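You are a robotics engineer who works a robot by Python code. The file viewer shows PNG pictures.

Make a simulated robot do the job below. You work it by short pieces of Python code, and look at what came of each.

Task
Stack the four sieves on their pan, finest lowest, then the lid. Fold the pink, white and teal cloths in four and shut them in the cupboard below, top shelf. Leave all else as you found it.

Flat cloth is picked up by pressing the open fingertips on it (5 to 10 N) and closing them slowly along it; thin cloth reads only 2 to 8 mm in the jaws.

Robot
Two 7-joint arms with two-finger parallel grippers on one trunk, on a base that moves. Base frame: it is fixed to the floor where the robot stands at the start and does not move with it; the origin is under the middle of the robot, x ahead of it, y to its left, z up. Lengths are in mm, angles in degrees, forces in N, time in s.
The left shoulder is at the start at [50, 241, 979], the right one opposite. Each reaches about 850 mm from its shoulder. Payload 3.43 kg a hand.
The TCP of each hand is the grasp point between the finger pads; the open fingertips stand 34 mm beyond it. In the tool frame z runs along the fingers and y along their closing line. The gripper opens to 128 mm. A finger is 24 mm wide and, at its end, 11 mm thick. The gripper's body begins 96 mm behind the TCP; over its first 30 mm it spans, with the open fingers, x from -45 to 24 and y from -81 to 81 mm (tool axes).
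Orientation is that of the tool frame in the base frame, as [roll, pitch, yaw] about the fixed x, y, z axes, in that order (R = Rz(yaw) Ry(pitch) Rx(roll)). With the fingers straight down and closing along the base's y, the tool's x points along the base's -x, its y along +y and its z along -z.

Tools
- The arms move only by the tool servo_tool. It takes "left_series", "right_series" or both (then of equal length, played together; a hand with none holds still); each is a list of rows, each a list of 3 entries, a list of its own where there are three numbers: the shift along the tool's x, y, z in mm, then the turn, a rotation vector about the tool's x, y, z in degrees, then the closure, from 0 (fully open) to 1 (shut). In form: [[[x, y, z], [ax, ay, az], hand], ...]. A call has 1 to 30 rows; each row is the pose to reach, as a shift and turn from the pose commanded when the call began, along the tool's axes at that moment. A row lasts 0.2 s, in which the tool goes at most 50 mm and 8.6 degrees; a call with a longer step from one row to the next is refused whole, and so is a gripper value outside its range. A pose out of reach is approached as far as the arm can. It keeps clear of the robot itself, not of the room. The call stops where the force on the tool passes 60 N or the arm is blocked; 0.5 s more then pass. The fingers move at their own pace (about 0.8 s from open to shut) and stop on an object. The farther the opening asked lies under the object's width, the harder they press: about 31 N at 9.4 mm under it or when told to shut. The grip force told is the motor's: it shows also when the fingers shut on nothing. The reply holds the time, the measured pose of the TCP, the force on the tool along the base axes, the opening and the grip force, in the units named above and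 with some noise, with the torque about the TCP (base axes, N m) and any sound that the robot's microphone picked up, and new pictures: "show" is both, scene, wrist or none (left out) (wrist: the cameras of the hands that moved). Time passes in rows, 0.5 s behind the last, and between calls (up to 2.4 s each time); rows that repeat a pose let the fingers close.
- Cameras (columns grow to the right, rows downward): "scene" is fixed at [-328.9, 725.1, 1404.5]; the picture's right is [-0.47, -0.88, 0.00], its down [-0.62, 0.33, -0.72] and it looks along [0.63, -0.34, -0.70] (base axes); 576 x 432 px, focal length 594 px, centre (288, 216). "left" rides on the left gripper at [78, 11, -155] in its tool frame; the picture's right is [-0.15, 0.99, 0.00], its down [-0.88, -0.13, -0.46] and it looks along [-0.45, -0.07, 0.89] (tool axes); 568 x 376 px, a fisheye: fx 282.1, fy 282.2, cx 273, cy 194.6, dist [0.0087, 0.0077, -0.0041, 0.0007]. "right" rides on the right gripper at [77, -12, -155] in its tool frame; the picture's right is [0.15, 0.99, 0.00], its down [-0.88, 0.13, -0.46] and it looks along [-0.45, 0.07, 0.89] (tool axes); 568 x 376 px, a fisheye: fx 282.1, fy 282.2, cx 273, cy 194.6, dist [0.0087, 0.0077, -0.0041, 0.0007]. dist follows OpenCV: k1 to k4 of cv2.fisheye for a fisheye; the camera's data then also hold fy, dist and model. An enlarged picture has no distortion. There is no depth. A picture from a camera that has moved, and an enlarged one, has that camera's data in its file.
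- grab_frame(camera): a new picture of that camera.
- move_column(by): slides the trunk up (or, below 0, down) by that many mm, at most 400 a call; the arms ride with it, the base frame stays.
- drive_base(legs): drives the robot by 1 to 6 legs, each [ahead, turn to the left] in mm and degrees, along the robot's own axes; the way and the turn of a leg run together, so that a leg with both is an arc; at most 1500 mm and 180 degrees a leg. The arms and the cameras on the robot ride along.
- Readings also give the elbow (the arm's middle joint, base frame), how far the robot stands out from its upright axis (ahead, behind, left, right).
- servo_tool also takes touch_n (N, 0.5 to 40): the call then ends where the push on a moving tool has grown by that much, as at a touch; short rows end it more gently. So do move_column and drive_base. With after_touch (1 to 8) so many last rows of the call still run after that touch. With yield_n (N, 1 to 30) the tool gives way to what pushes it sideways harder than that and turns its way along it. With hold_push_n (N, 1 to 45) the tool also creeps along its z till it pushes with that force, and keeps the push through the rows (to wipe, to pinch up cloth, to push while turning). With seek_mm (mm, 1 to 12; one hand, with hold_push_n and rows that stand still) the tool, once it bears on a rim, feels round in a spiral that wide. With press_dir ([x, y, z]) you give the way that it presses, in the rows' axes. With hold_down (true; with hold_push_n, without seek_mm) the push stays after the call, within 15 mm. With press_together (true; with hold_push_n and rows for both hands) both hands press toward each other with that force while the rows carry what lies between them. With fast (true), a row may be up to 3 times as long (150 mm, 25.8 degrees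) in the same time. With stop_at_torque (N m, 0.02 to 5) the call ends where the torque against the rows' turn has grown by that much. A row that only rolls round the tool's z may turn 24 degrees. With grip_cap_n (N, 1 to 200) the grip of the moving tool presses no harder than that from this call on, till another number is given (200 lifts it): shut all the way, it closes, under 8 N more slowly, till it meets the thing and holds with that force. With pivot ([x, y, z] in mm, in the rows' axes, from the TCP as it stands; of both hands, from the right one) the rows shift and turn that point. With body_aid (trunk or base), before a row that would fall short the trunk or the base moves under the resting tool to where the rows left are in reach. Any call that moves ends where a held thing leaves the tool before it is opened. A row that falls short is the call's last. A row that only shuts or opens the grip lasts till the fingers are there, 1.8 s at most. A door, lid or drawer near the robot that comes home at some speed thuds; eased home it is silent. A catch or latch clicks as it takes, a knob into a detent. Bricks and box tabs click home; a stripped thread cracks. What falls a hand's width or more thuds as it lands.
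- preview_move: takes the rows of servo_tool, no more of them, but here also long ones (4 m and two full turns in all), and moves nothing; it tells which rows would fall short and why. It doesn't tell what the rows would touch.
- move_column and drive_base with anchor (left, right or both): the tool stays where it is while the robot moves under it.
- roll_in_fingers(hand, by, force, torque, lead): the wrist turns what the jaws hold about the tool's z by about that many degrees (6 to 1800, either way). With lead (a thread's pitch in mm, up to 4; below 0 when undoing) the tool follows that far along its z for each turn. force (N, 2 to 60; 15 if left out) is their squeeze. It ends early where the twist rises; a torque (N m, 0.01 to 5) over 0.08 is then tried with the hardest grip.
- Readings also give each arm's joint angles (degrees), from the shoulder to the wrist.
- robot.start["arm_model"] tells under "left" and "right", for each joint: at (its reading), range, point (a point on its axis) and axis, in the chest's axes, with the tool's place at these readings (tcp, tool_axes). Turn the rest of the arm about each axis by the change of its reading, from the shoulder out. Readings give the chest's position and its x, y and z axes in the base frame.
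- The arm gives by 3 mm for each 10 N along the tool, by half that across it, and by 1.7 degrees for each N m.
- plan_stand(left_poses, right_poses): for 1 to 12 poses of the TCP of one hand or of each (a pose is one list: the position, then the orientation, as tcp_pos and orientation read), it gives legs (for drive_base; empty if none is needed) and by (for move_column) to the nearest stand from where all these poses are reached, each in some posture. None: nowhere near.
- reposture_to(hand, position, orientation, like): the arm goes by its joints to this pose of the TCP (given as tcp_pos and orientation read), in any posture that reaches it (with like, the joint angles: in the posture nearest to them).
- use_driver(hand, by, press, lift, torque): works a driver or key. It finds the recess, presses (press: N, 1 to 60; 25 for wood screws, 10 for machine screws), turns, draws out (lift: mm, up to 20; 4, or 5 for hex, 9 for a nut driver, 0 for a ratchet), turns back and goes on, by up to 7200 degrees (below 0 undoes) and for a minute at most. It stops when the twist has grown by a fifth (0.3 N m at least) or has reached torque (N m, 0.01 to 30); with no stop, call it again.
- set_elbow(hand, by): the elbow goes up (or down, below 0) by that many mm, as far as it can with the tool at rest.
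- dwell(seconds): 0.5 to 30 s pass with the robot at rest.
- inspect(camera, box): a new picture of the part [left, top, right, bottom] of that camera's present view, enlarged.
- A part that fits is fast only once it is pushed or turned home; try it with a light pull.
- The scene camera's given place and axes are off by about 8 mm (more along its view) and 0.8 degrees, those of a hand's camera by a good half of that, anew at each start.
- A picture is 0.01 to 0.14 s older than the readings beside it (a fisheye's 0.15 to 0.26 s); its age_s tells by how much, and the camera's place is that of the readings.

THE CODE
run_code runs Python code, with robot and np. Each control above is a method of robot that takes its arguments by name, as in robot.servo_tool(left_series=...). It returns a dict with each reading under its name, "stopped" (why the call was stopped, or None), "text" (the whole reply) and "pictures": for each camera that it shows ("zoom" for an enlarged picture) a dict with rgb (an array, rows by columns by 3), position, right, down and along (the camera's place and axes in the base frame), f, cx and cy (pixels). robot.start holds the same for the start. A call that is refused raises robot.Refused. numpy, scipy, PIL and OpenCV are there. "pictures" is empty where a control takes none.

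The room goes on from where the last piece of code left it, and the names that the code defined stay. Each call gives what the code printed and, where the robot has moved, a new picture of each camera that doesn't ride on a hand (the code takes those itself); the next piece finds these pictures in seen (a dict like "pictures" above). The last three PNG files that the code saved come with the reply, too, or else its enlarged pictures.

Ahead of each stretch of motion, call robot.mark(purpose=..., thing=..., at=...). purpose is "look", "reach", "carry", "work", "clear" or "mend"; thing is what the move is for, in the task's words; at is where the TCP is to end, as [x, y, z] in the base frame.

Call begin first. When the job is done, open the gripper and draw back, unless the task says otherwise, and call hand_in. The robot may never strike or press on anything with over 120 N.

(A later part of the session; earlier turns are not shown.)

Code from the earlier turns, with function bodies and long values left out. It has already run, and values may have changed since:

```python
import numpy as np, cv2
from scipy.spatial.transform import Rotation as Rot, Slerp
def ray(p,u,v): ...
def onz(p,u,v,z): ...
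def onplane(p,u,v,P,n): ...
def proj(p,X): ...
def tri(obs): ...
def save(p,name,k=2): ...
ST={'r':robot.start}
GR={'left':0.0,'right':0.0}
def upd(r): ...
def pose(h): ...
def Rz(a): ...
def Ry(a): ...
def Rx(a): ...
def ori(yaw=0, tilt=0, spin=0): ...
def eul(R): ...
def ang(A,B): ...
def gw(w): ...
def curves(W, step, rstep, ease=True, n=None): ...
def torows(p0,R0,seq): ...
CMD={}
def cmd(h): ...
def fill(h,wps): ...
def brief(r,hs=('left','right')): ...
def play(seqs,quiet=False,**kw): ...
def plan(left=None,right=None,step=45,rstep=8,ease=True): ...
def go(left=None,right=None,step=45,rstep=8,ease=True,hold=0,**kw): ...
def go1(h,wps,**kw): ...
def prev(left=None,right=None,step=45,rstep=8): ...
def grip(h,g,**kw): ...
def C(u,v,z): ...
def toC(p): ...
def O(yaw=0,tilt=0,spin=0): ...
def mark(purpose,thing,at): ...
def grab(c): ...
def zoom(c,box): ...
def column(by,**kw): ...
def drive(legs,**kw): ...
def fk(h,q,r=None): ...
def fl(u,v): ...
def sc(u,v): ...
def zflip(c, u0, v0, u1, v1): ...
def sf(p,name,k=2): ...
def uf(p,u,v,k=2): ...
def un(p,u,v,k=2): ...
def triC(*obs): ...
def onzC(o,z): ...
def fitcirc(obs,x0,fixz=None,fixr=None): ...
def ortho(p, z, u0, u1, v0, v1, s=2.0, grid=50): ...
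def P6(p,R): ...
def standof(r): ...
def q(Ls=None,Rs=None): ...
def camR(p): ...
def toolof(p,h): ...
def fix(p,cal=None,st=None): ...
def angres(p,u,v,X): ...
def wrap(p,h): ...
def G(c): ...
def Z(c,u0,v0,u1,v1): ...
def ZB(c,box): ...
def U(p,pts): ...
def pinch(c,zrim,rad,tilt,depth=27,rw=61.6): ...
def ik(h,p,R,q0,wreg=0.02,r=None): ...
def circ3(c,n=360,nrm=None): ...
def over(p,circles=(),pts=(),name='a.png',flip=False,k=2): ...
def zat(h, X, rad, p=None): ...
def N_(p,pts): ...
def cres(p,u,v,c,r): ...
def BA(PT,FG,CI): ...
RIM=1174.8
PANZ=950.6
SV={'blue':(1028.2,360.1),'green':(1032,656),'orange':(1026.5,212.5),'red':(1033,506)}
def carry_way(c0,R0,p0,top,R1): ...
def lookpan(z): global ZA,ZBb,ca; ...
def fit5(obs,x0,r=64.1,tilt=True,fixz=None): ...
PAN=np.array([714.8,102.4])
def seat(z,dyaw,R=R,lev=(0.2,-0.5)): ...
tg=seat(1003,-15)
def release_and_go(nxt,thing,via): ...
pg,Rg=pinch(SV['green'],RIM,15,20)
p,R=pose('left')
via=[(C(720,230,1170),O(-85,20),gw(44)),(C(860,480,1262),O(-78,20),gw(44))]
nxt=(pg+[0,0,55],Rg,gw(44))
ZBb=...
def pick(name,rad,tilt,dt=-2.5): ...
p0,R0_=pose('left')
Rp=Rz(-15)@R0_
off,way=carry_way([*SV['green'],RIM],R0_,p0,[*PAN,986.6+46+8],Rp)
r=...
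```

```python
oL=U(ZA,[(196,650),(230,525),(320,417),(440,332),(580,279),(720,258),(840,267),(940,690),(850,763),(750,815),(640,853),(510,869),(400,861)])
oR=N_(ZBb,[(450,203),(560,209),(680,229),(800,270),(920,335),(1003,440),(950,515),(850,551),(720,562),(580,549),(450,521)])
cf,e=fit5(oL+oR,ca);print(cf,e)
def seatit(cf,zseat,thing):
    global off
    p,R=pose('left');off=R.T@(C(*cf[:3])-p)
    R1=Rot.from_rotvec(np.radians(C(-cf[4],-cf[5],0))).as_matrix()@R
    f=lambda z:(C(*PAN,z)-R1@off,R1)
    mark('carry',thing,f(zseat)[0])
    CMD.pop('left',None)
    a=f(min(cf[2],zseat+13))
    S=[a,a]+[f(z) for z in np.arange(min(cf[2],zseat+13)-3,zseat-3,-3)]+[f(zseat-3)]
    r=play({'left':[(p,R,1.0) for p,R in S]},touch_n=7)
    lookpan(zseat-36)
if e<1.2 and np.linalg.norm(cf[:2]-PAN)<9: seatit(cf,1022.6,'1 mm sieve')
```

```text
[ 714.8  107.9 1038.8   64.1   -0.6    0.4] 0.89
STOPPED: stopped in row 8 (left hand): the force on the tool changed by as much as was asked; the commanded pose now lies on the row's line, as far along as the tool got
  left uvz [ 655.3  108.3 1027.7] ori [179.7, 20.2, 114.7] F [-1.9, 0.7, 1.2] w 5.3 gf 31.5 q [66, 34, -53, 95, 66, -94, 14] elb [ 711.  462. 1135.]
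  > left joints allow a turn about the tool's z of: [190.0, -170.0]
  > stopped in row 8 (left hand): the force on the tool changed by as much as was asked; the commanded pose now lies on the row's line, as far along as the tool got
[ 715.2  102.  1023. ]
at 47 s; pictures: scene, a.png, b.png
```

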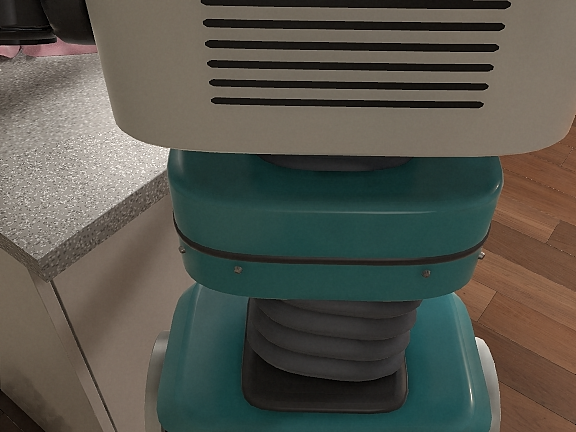

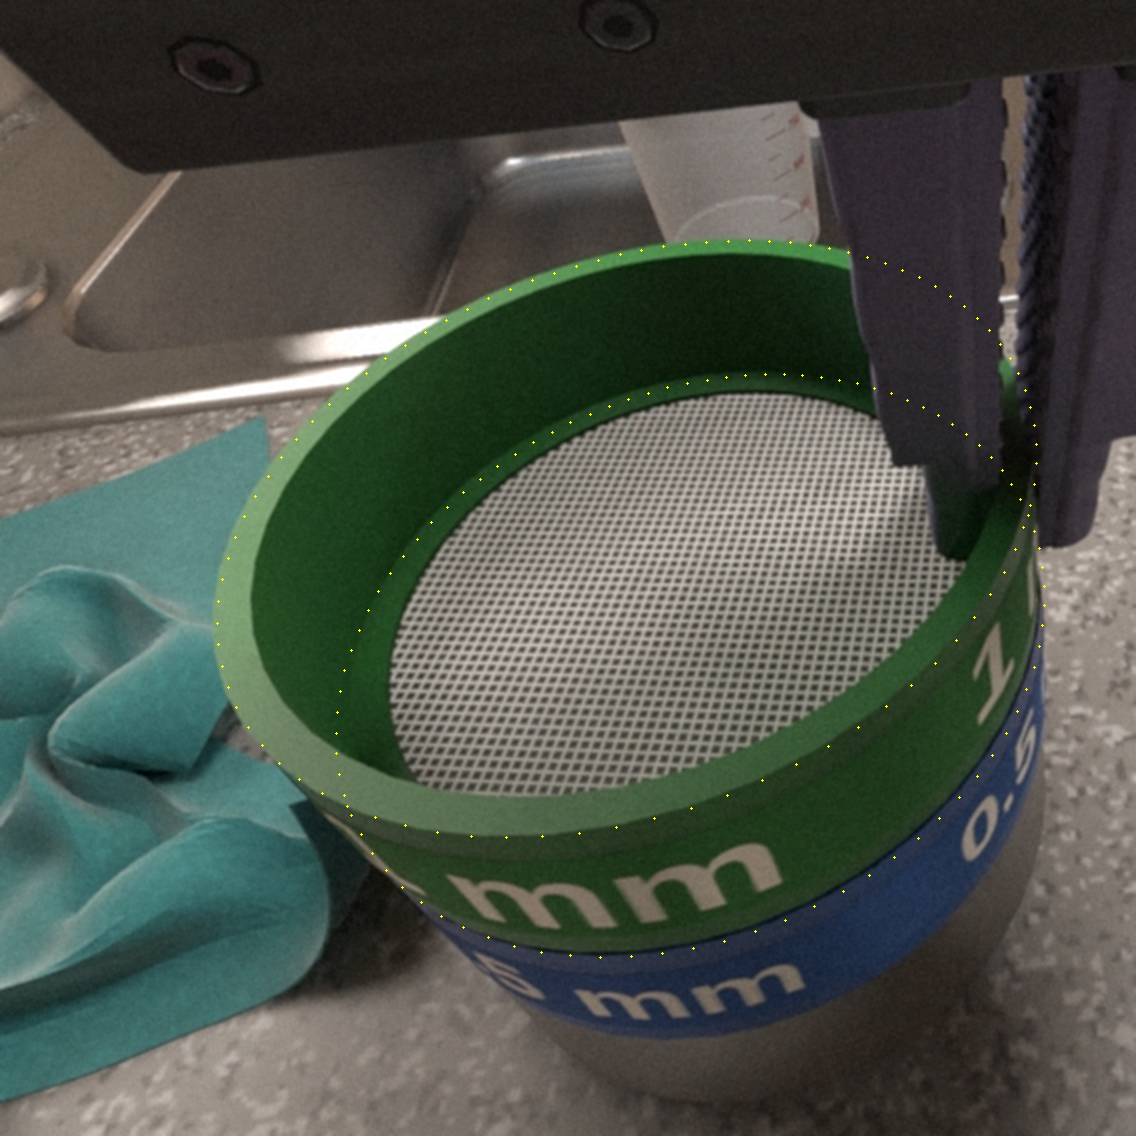

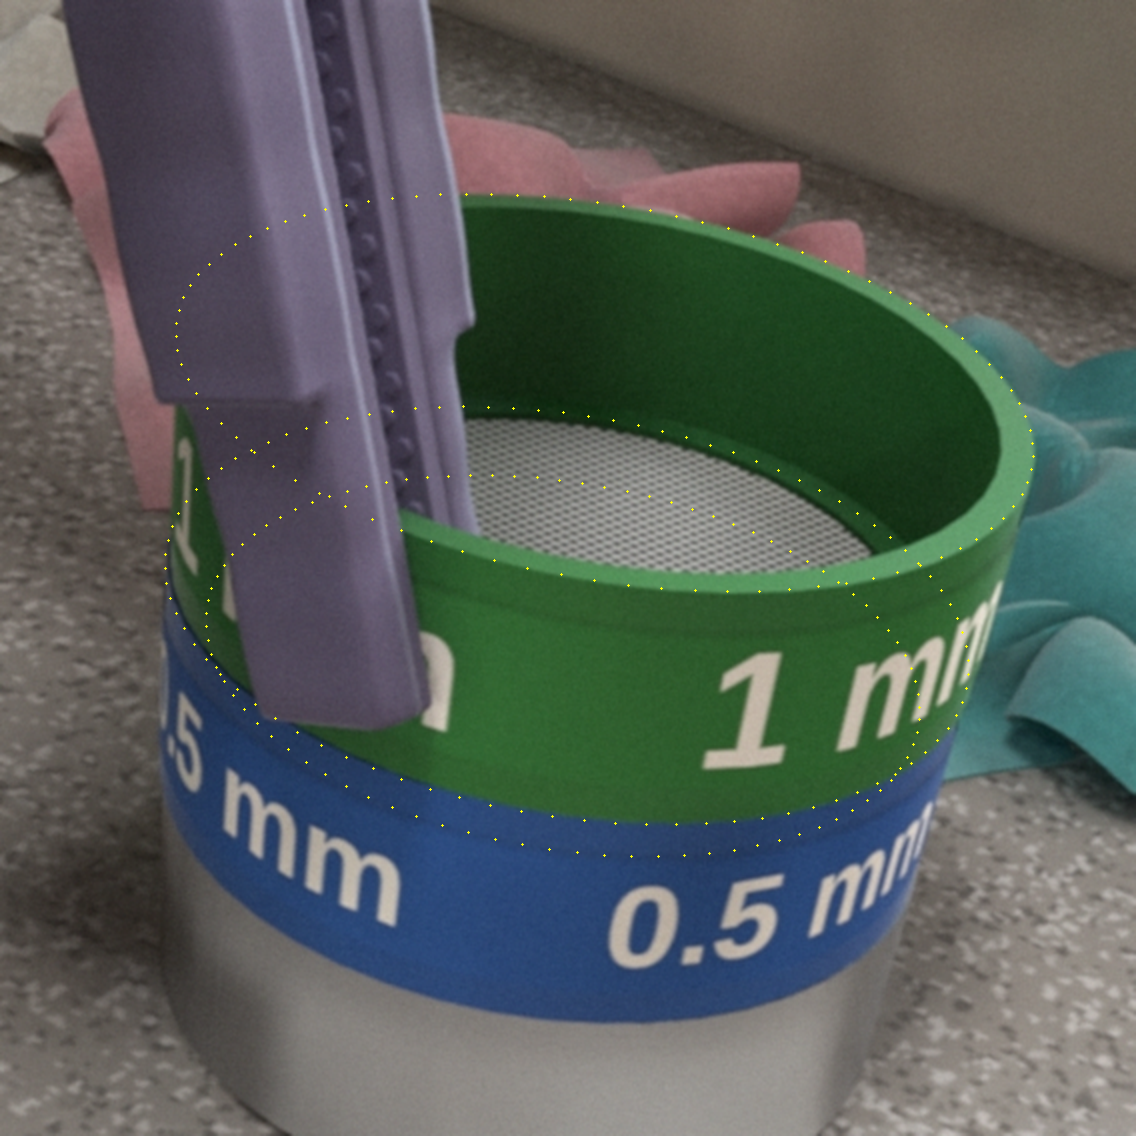

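```python
CMD.pop('left',None)
pg,Rg=pinch(SV['orange'],RIM,30,33,depth=26)
p,R=pose('left')
via=[(C(720,140,1170),O(-82,23),gw(44)),(C(860,190,1250),O(-68,30),gw(44))]
nxt=(pg+[0,0,50],Rg,gw(44))
r=prev(left=[(p+[0,0,55],R)]+via+[nxt,(pg,Rg)])
if 'every row' in r['text']:
    release_and_go(nxt,('1 mm sieve','2 mm sieve'),via)
    Z4a=zat('left',(*SV['orange'],1165),85);over(Z4a,[(*SV['orange'],RIM,64.1)],flip=True)
    ZBb=zat('right',(*PAN,990),85);over(ZBb,[(*PAN,1022.6,64.1),(*PAN,PANZ,64.1)],name='b.png')
```

```text
13 rows: every row is in reach
  left uvz [ 969.1  190.8 1233.8] ori [179.9, 32.5, 145.1] F [-0.8, 0.1, -1.4] w 44.3 gf 0.0 q [96, 41, -48, 45, 62, -92, -7] elb [ 730.  485. 1272.]
  > left joints allow a turn about the tool's z of: [160.0, -180.0]
at 51 s; pictures: scene, a.png, b.png
```

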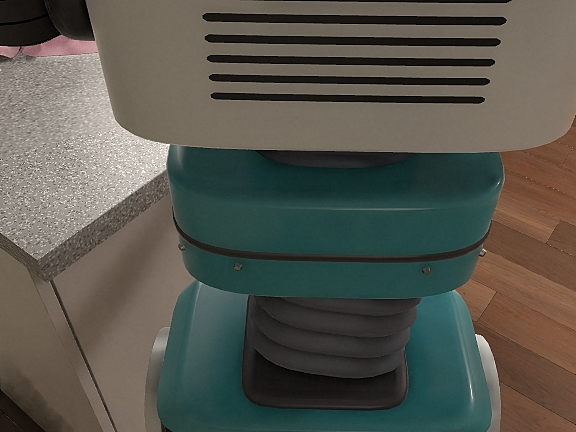

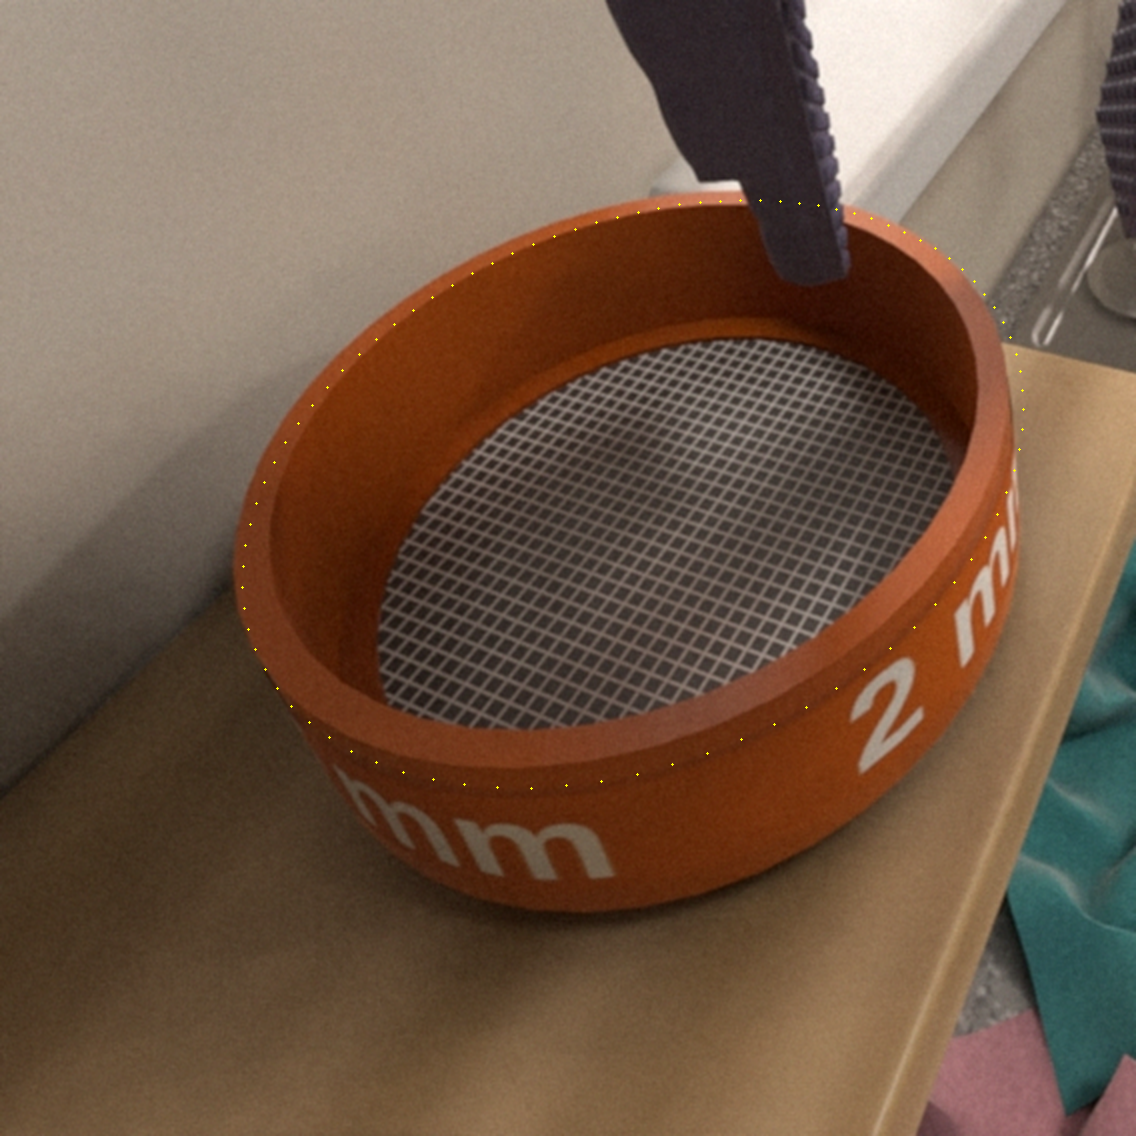

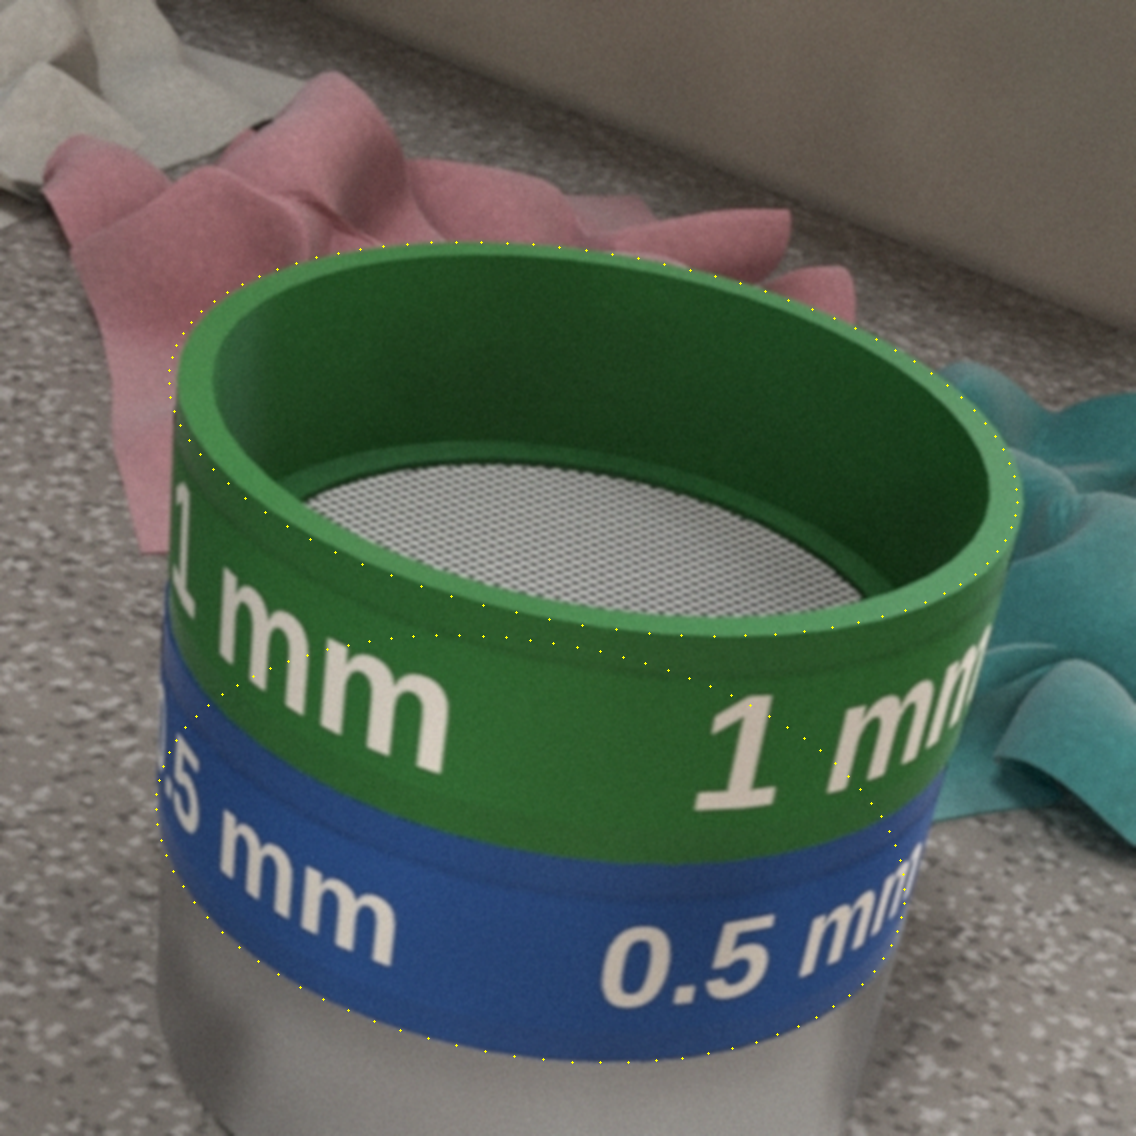

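```python
oo=U(Z4a,[(234,560),(262,452),(340,350),(450,271),(580,214),(700,192),(860,208),(950,265),(1005,355),(940,580),(850,653),(750,711),(640,752),(520,768),(400,757)])
c1=fit5(oo,[*SV['orange'],RIM],tilt=False);c2=fit5(oo,[*SV['orange'],RIM],tilt=False,fixz=RIM);print(c1,c2,ST['r']['chest position'])
SV['orange']=tuple(c2[0][:2])
r=pick('orange',30,33,dt=0)
p0,R0_=pose('left')
off,way=carry_way([*SV['orange'],RIM],R0_,p0,[*PAN,1022.8+46+8],Rz(-25)@R0_)
r=prev(left=way)
if 'every row' in r['text'] and 3<ST['r']['left_gripper_width']<10:
    mark('carry','2 mm sieve',way[-1][0])
    r=go(left=way,step=40)
    lookpan(1022.8)
```

```text
(array([1028.9,  211.8, 1176.1,   64.1,    0. ,    0. ]), 1.21) (array([1029.7,  211.3, 1174.8,   64.1,    0. ,    0. ]), 1.54) [-9.3, 514.0, 1232.3]
  left uvz [ 972.2  189.8 1183.2] ori [-179.6, 32.5, 145.5] F [-0.8, 0.5, -0.2] w 5.9 gf 32.0 q [89, 45, -49, 51, 66, -87, -5] elb [ 737.  502. 1241.]
  > left joints allow a turn about the tool's z of: [160.0, -180.0]
11 rows: every row is in reach
  left uvz [ 654.7  106.7 1084.7] ori [-179.4, 32.1, 120.7] F [0.1, 0.1, -0.6] w 5.9 gf 30.9 q [70, 42, -54, 105, 67, -85, 24] elb [ 727.  493. 1161.]
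  > left joints allow a turn about the tool's z of: [200.0, -170.0]
[ 715.9  102.  1076. ]
at 56 s; pictures: scene, a.png, b.png
```

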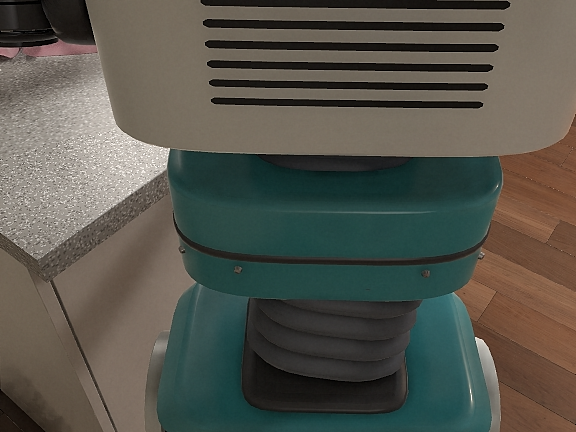

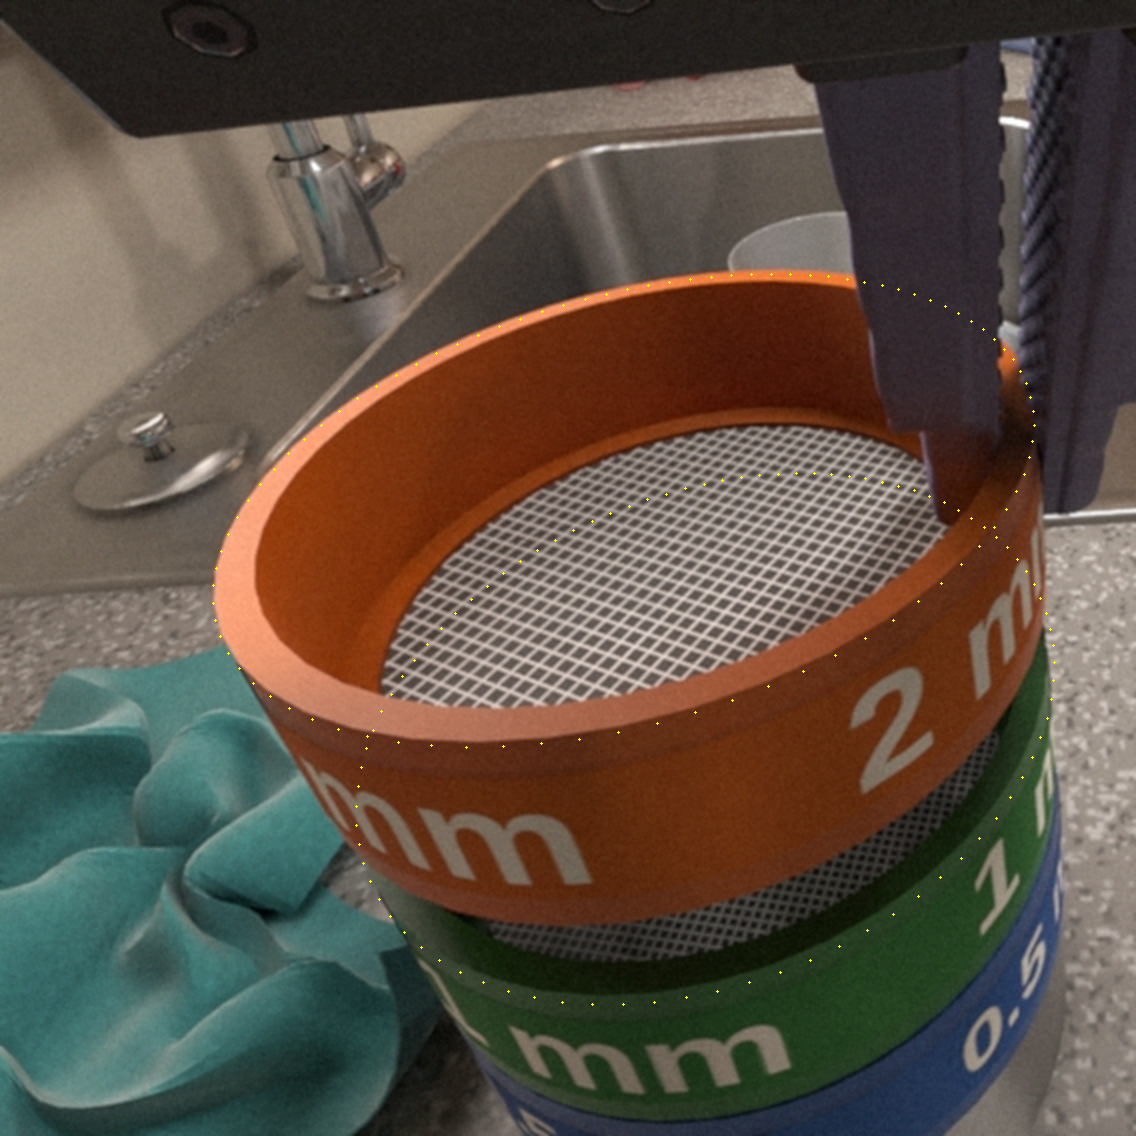

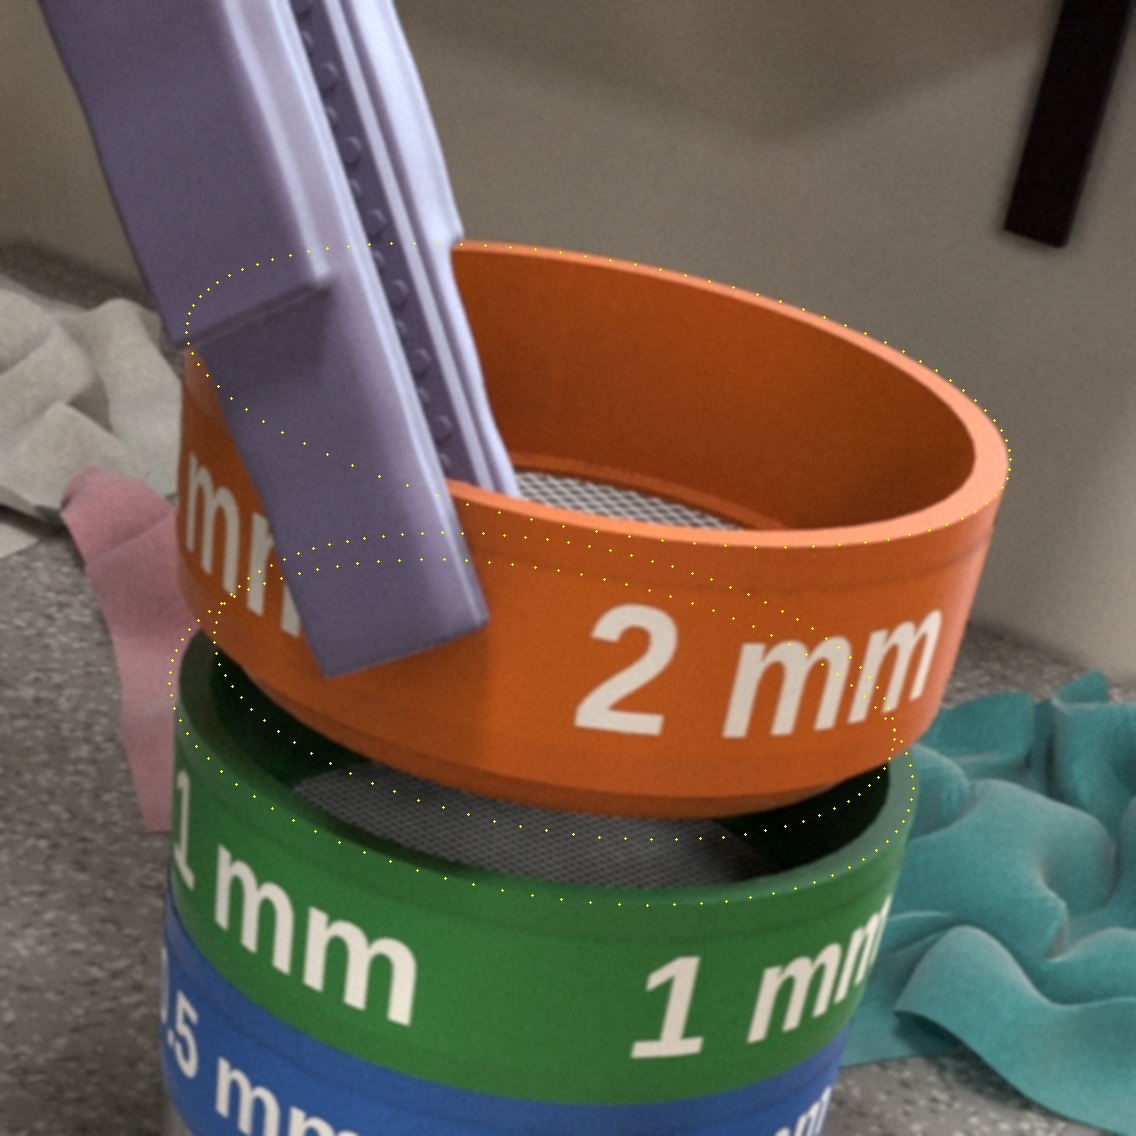

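```python
oL=U(ZA,[(216,600),(250,503),(330,417),(450,344),(600,291),(750,270),(850,276),(940,585),(850,640),(750,685),(620,724),(480,742),(360,730)])
oR=N_(ZBb,[(480,240),(600,254),(720,281),(840,322),(950,383),(1008,460),(950,521),(860,542),(760,547),(620,535),(480,503)])
cf,e=fit5(oL+oR,ca);print(cf,e)
PAN=np.array([714.9,102.1])
if e<1.3 and np.linalg.norm(cf[:2]-PAN)<9: seatit(cf,1058.8,'2 mm sieve')
```

```text
[ 715.   102.  1076.7   64.1    0.4    0.1] 0.8
  left uvz [ 653.5  106.8 1066.9] ori [-179.7, 32.5, 120.5] F [-1.9, 0.2, 4.5] w 5.9 gf 31.4 q [68, 42, -55, 106, 65, -83, 24] elb [ 727.  499. 1152.]
  > left joints allow a turn about the tool's z of: [200.0, -170.0]
[ 713.8  102.1 1059.3]
at 58 s; pictures: scene, a.png, b.png
```

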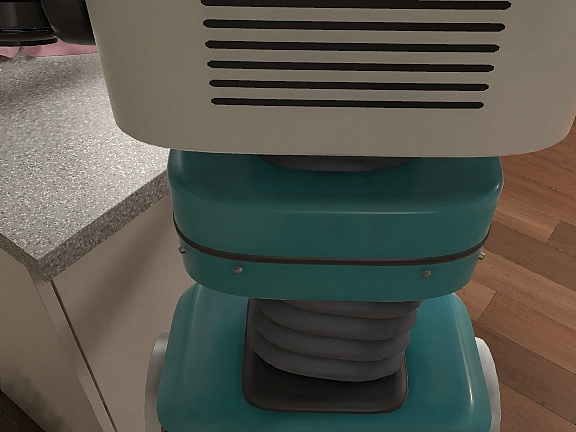

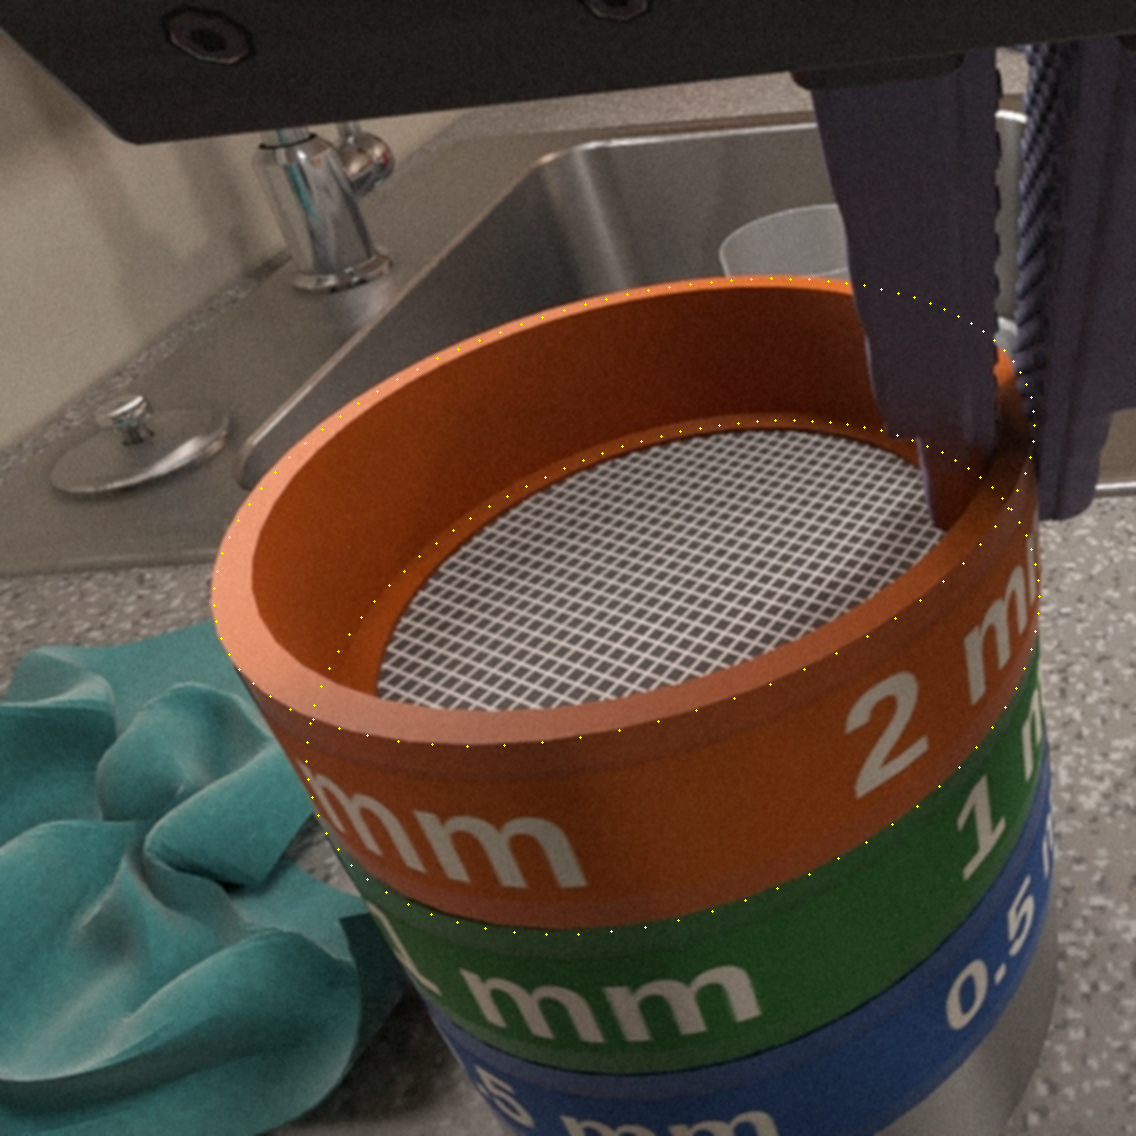

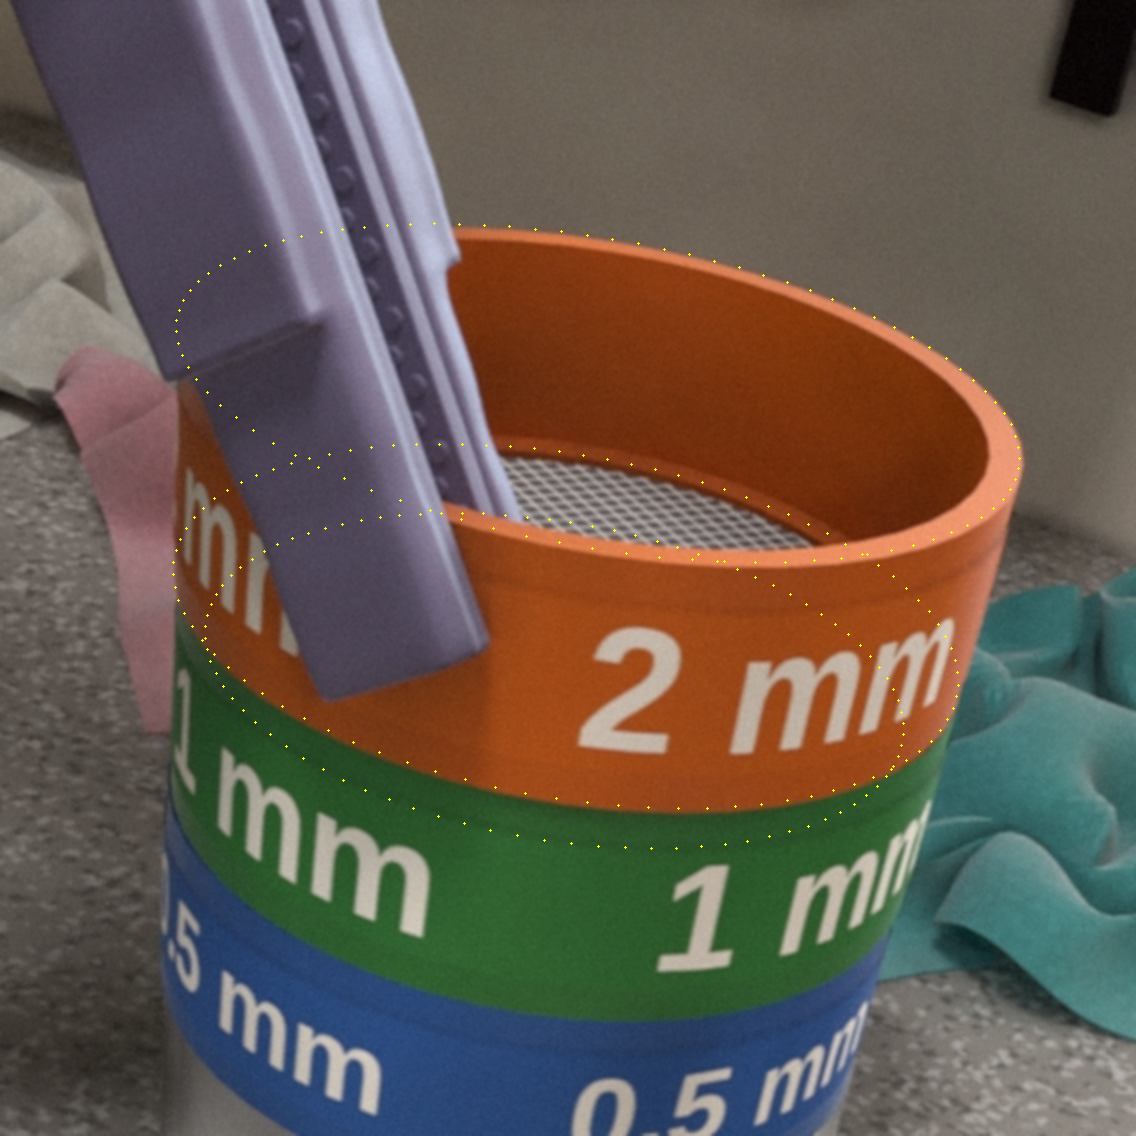

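```python
CMD.pop('left',None)
SV['red']=(1033.5,506)
pg,Rg=pinch(SV['red'],RIM,20,28,depth=26)
p,R=pose('left')
via=[(C(725,190,1195),O(-80,31),gw(44)),(C(870,390,1252),O(-73,29),gw(44))]
nxt=(pg+[0,0,50],Rg,gw(44))
r=prev(left=[(p+[0,0,55],R)]+via+[nxt,(pg,Rg)])
if 'every row' in r['text']:
    release_and_go(nxt,('2 mm sieve','4 mm sieve'),via)
    Z4a=zat('left',(*SV['red'],1165),85);over(Z4a,[(*SV['red'],RIM,64.1)],flip=True)
    ZBb=zat('right',(*PAN,1010),100);over(ZBb,[(*PAN,1058.8,64.1),(*PAN,PANZ,64.1)],name='b.png')
```

```text
16 rows: every row is in reach
  left uvz [ 973.3  495.4 1230. ] ori [-179.7, 28.3, 135.0] F [-0.9, 0.0, -2.2] w 44.0 gf 0.1 q [86, 77, -34, 61, 79, -111, -33] elb [ 724.  680. 1240.]
  > left joints allow a turn about the tool's z of: [140.0, -200.0]
at 63 s; pictures: scene, a.png, b.png
```

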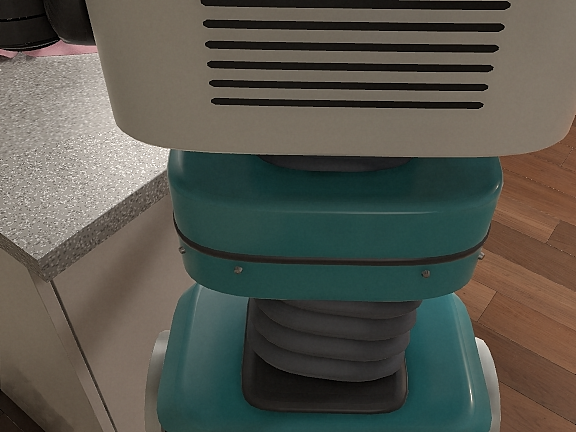

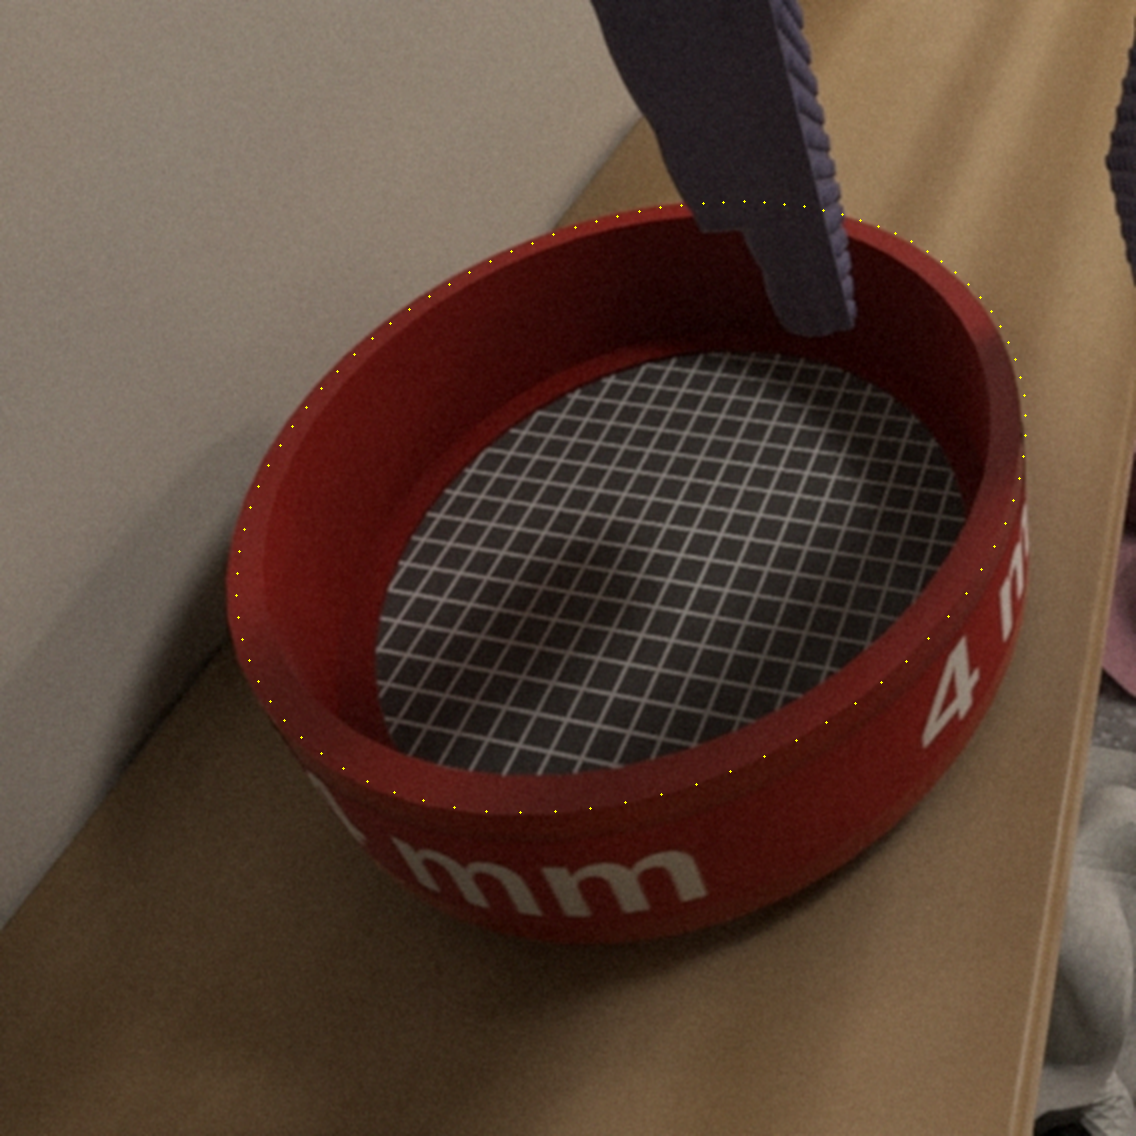

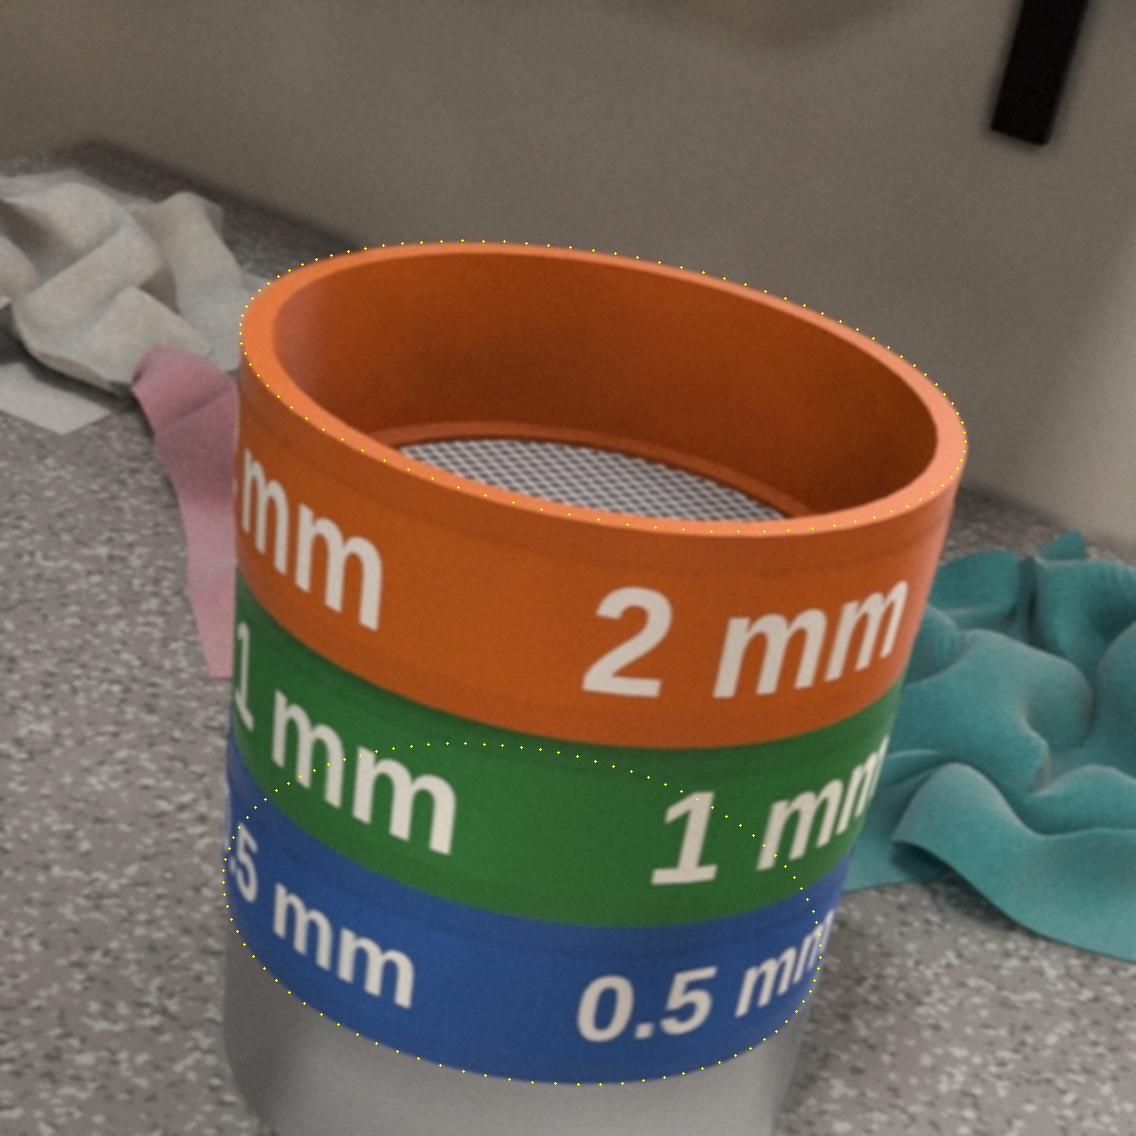

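```python
SV['red']=(1034.3,506.5)
r=pick('red',20,28,dt=0)
p0,R0_=pose('left')
off,way=carry_way([*SV['red'],RIM],R0_,p0,[*PAN,1058.8+46+8],Rz(-15)@R0_)
r=prev(left=way)
if 'every row' in r['text'] and 3<ST['r']['left_gripper_width']<10:
    mark('carry','4 mm sieve',way[-1][0])
    r=go(left=way,step=40)
    lookpan(1058.8)
```

```text
left uvz [ 973.5  495.  1179.7] ori [-179.9, 28.2, 135.4] F [0.4, -1.0, 1.0] w 6.8 gf 31.0 q [71, 86, -36, 68, 91, -98, -31] elb [ 706.  719. 1234.]
  > left joints allow a turn about the tool's z of: [140.0, -200.0]
14 rows: every row is in reach
  left uvz [ 653.9  107.  1114.2] ori [-179.9, 28.3, 120.4] F [-1.2, -0.5, -1.9] w 6.5 gf 30.8 q [78, 39, -56, 101, 72, -91, 24] elb [ 727.  474. 1188.]
  > left joints allow a turn about the tool's z of: [200.0, -160.0]
[ 715.6  102.4 1109.3]
at 69 s; pictures: scene, a.png, b.png
```

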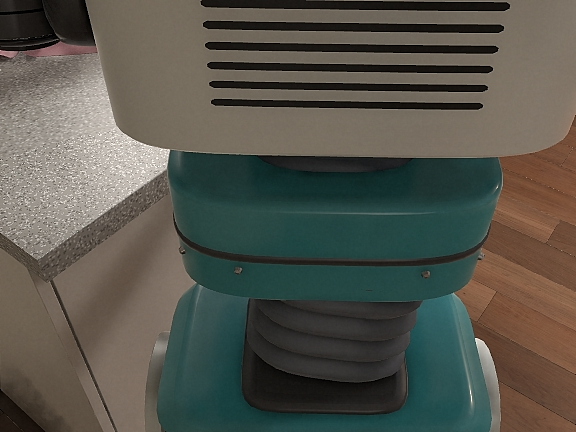

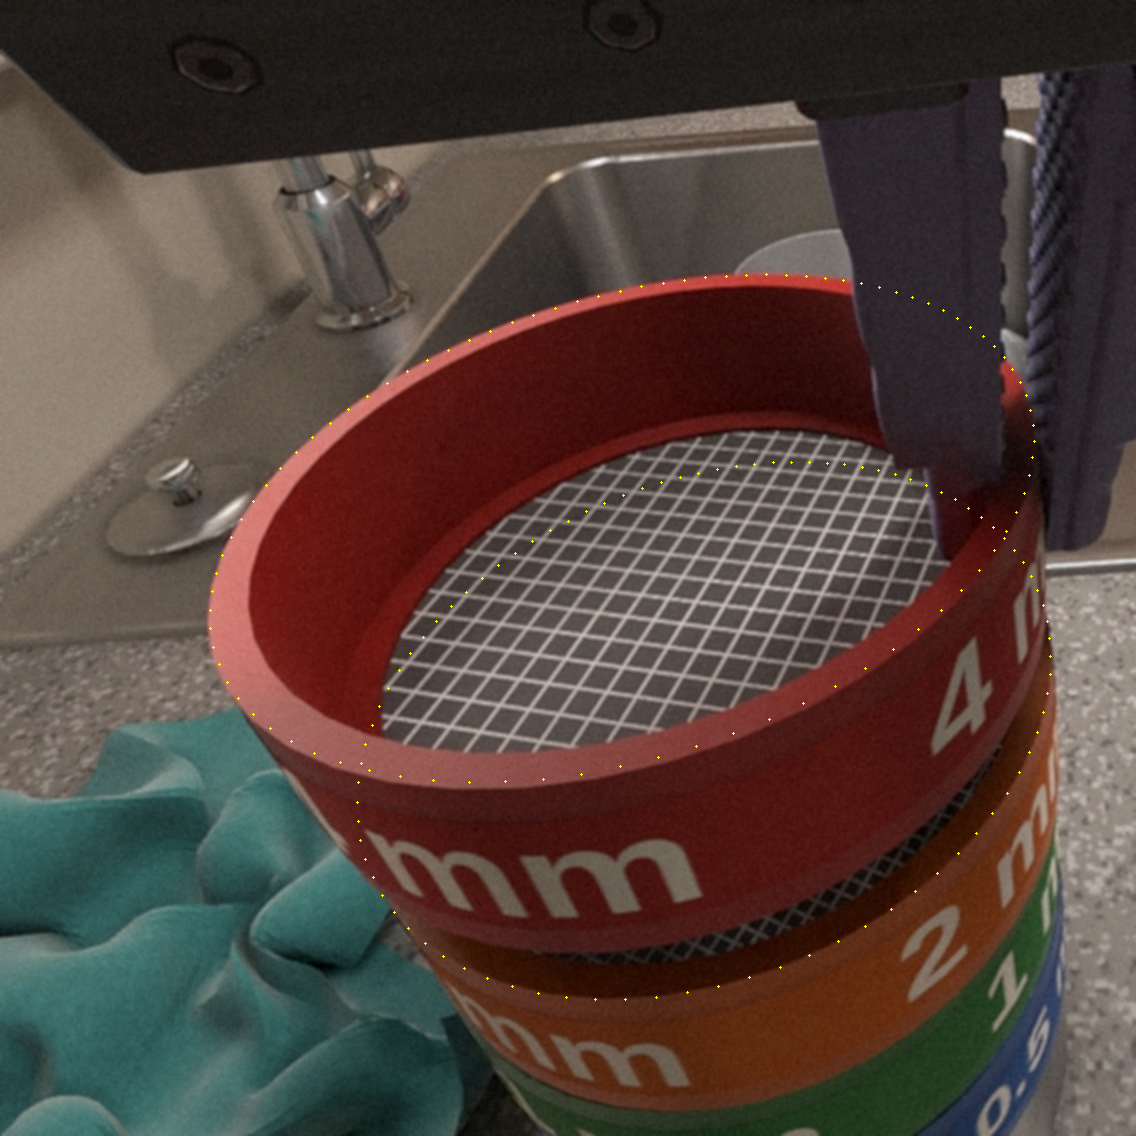

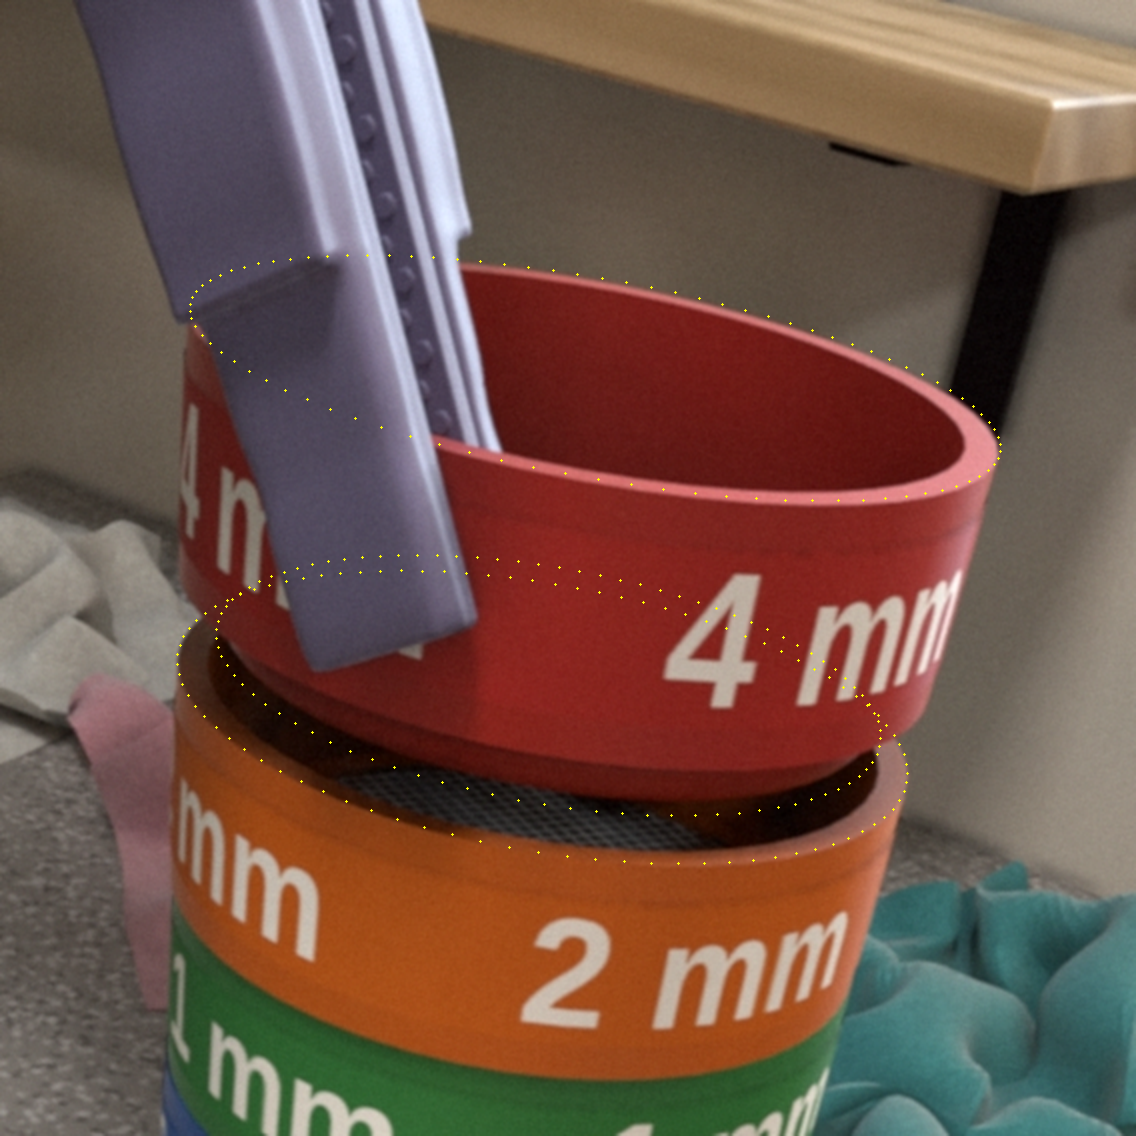

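```python
oL=U(ZA,[(209,630),(245,515),(330,423),(450,346),(600,293),(750,275),(850,281),(940,623),(850,683),(750,730),(620,772),(480,788),(360,777)])
oR=N_(ZBb,[(480,264),(600,281),(720,308),(840,346),(950,395),(999,452),(950,491),(860,504),(760,504),(620,489),(480,461)])
cf,e=fit5(oL+oR,ca);print(cf,e)
if e<1.3 and np.linalg.norm(cf[:2]-PAN)<9: seatit(cf,1094.6,'4 mm sieve')
```

```text
[ 715.8  102.6 1108.7   64.1   -0.2   -0.2] 0.94
  left uvz [ 652.7  106.3 1099.8] ori [180.0, 28.3, 120.3] F [0.0, -0.3, 3.8] w 6.5 gf 30.7 q [76, 39, -57, 101, 71, -89, 24] elb [ 727.  476. 1181.]
  > left joints allow a turn about the tool's z of: [200.0, -160.0]
[ 714.6  101.9 1094.3]
at 70 s; pictures: scene, a.png, b.png
```

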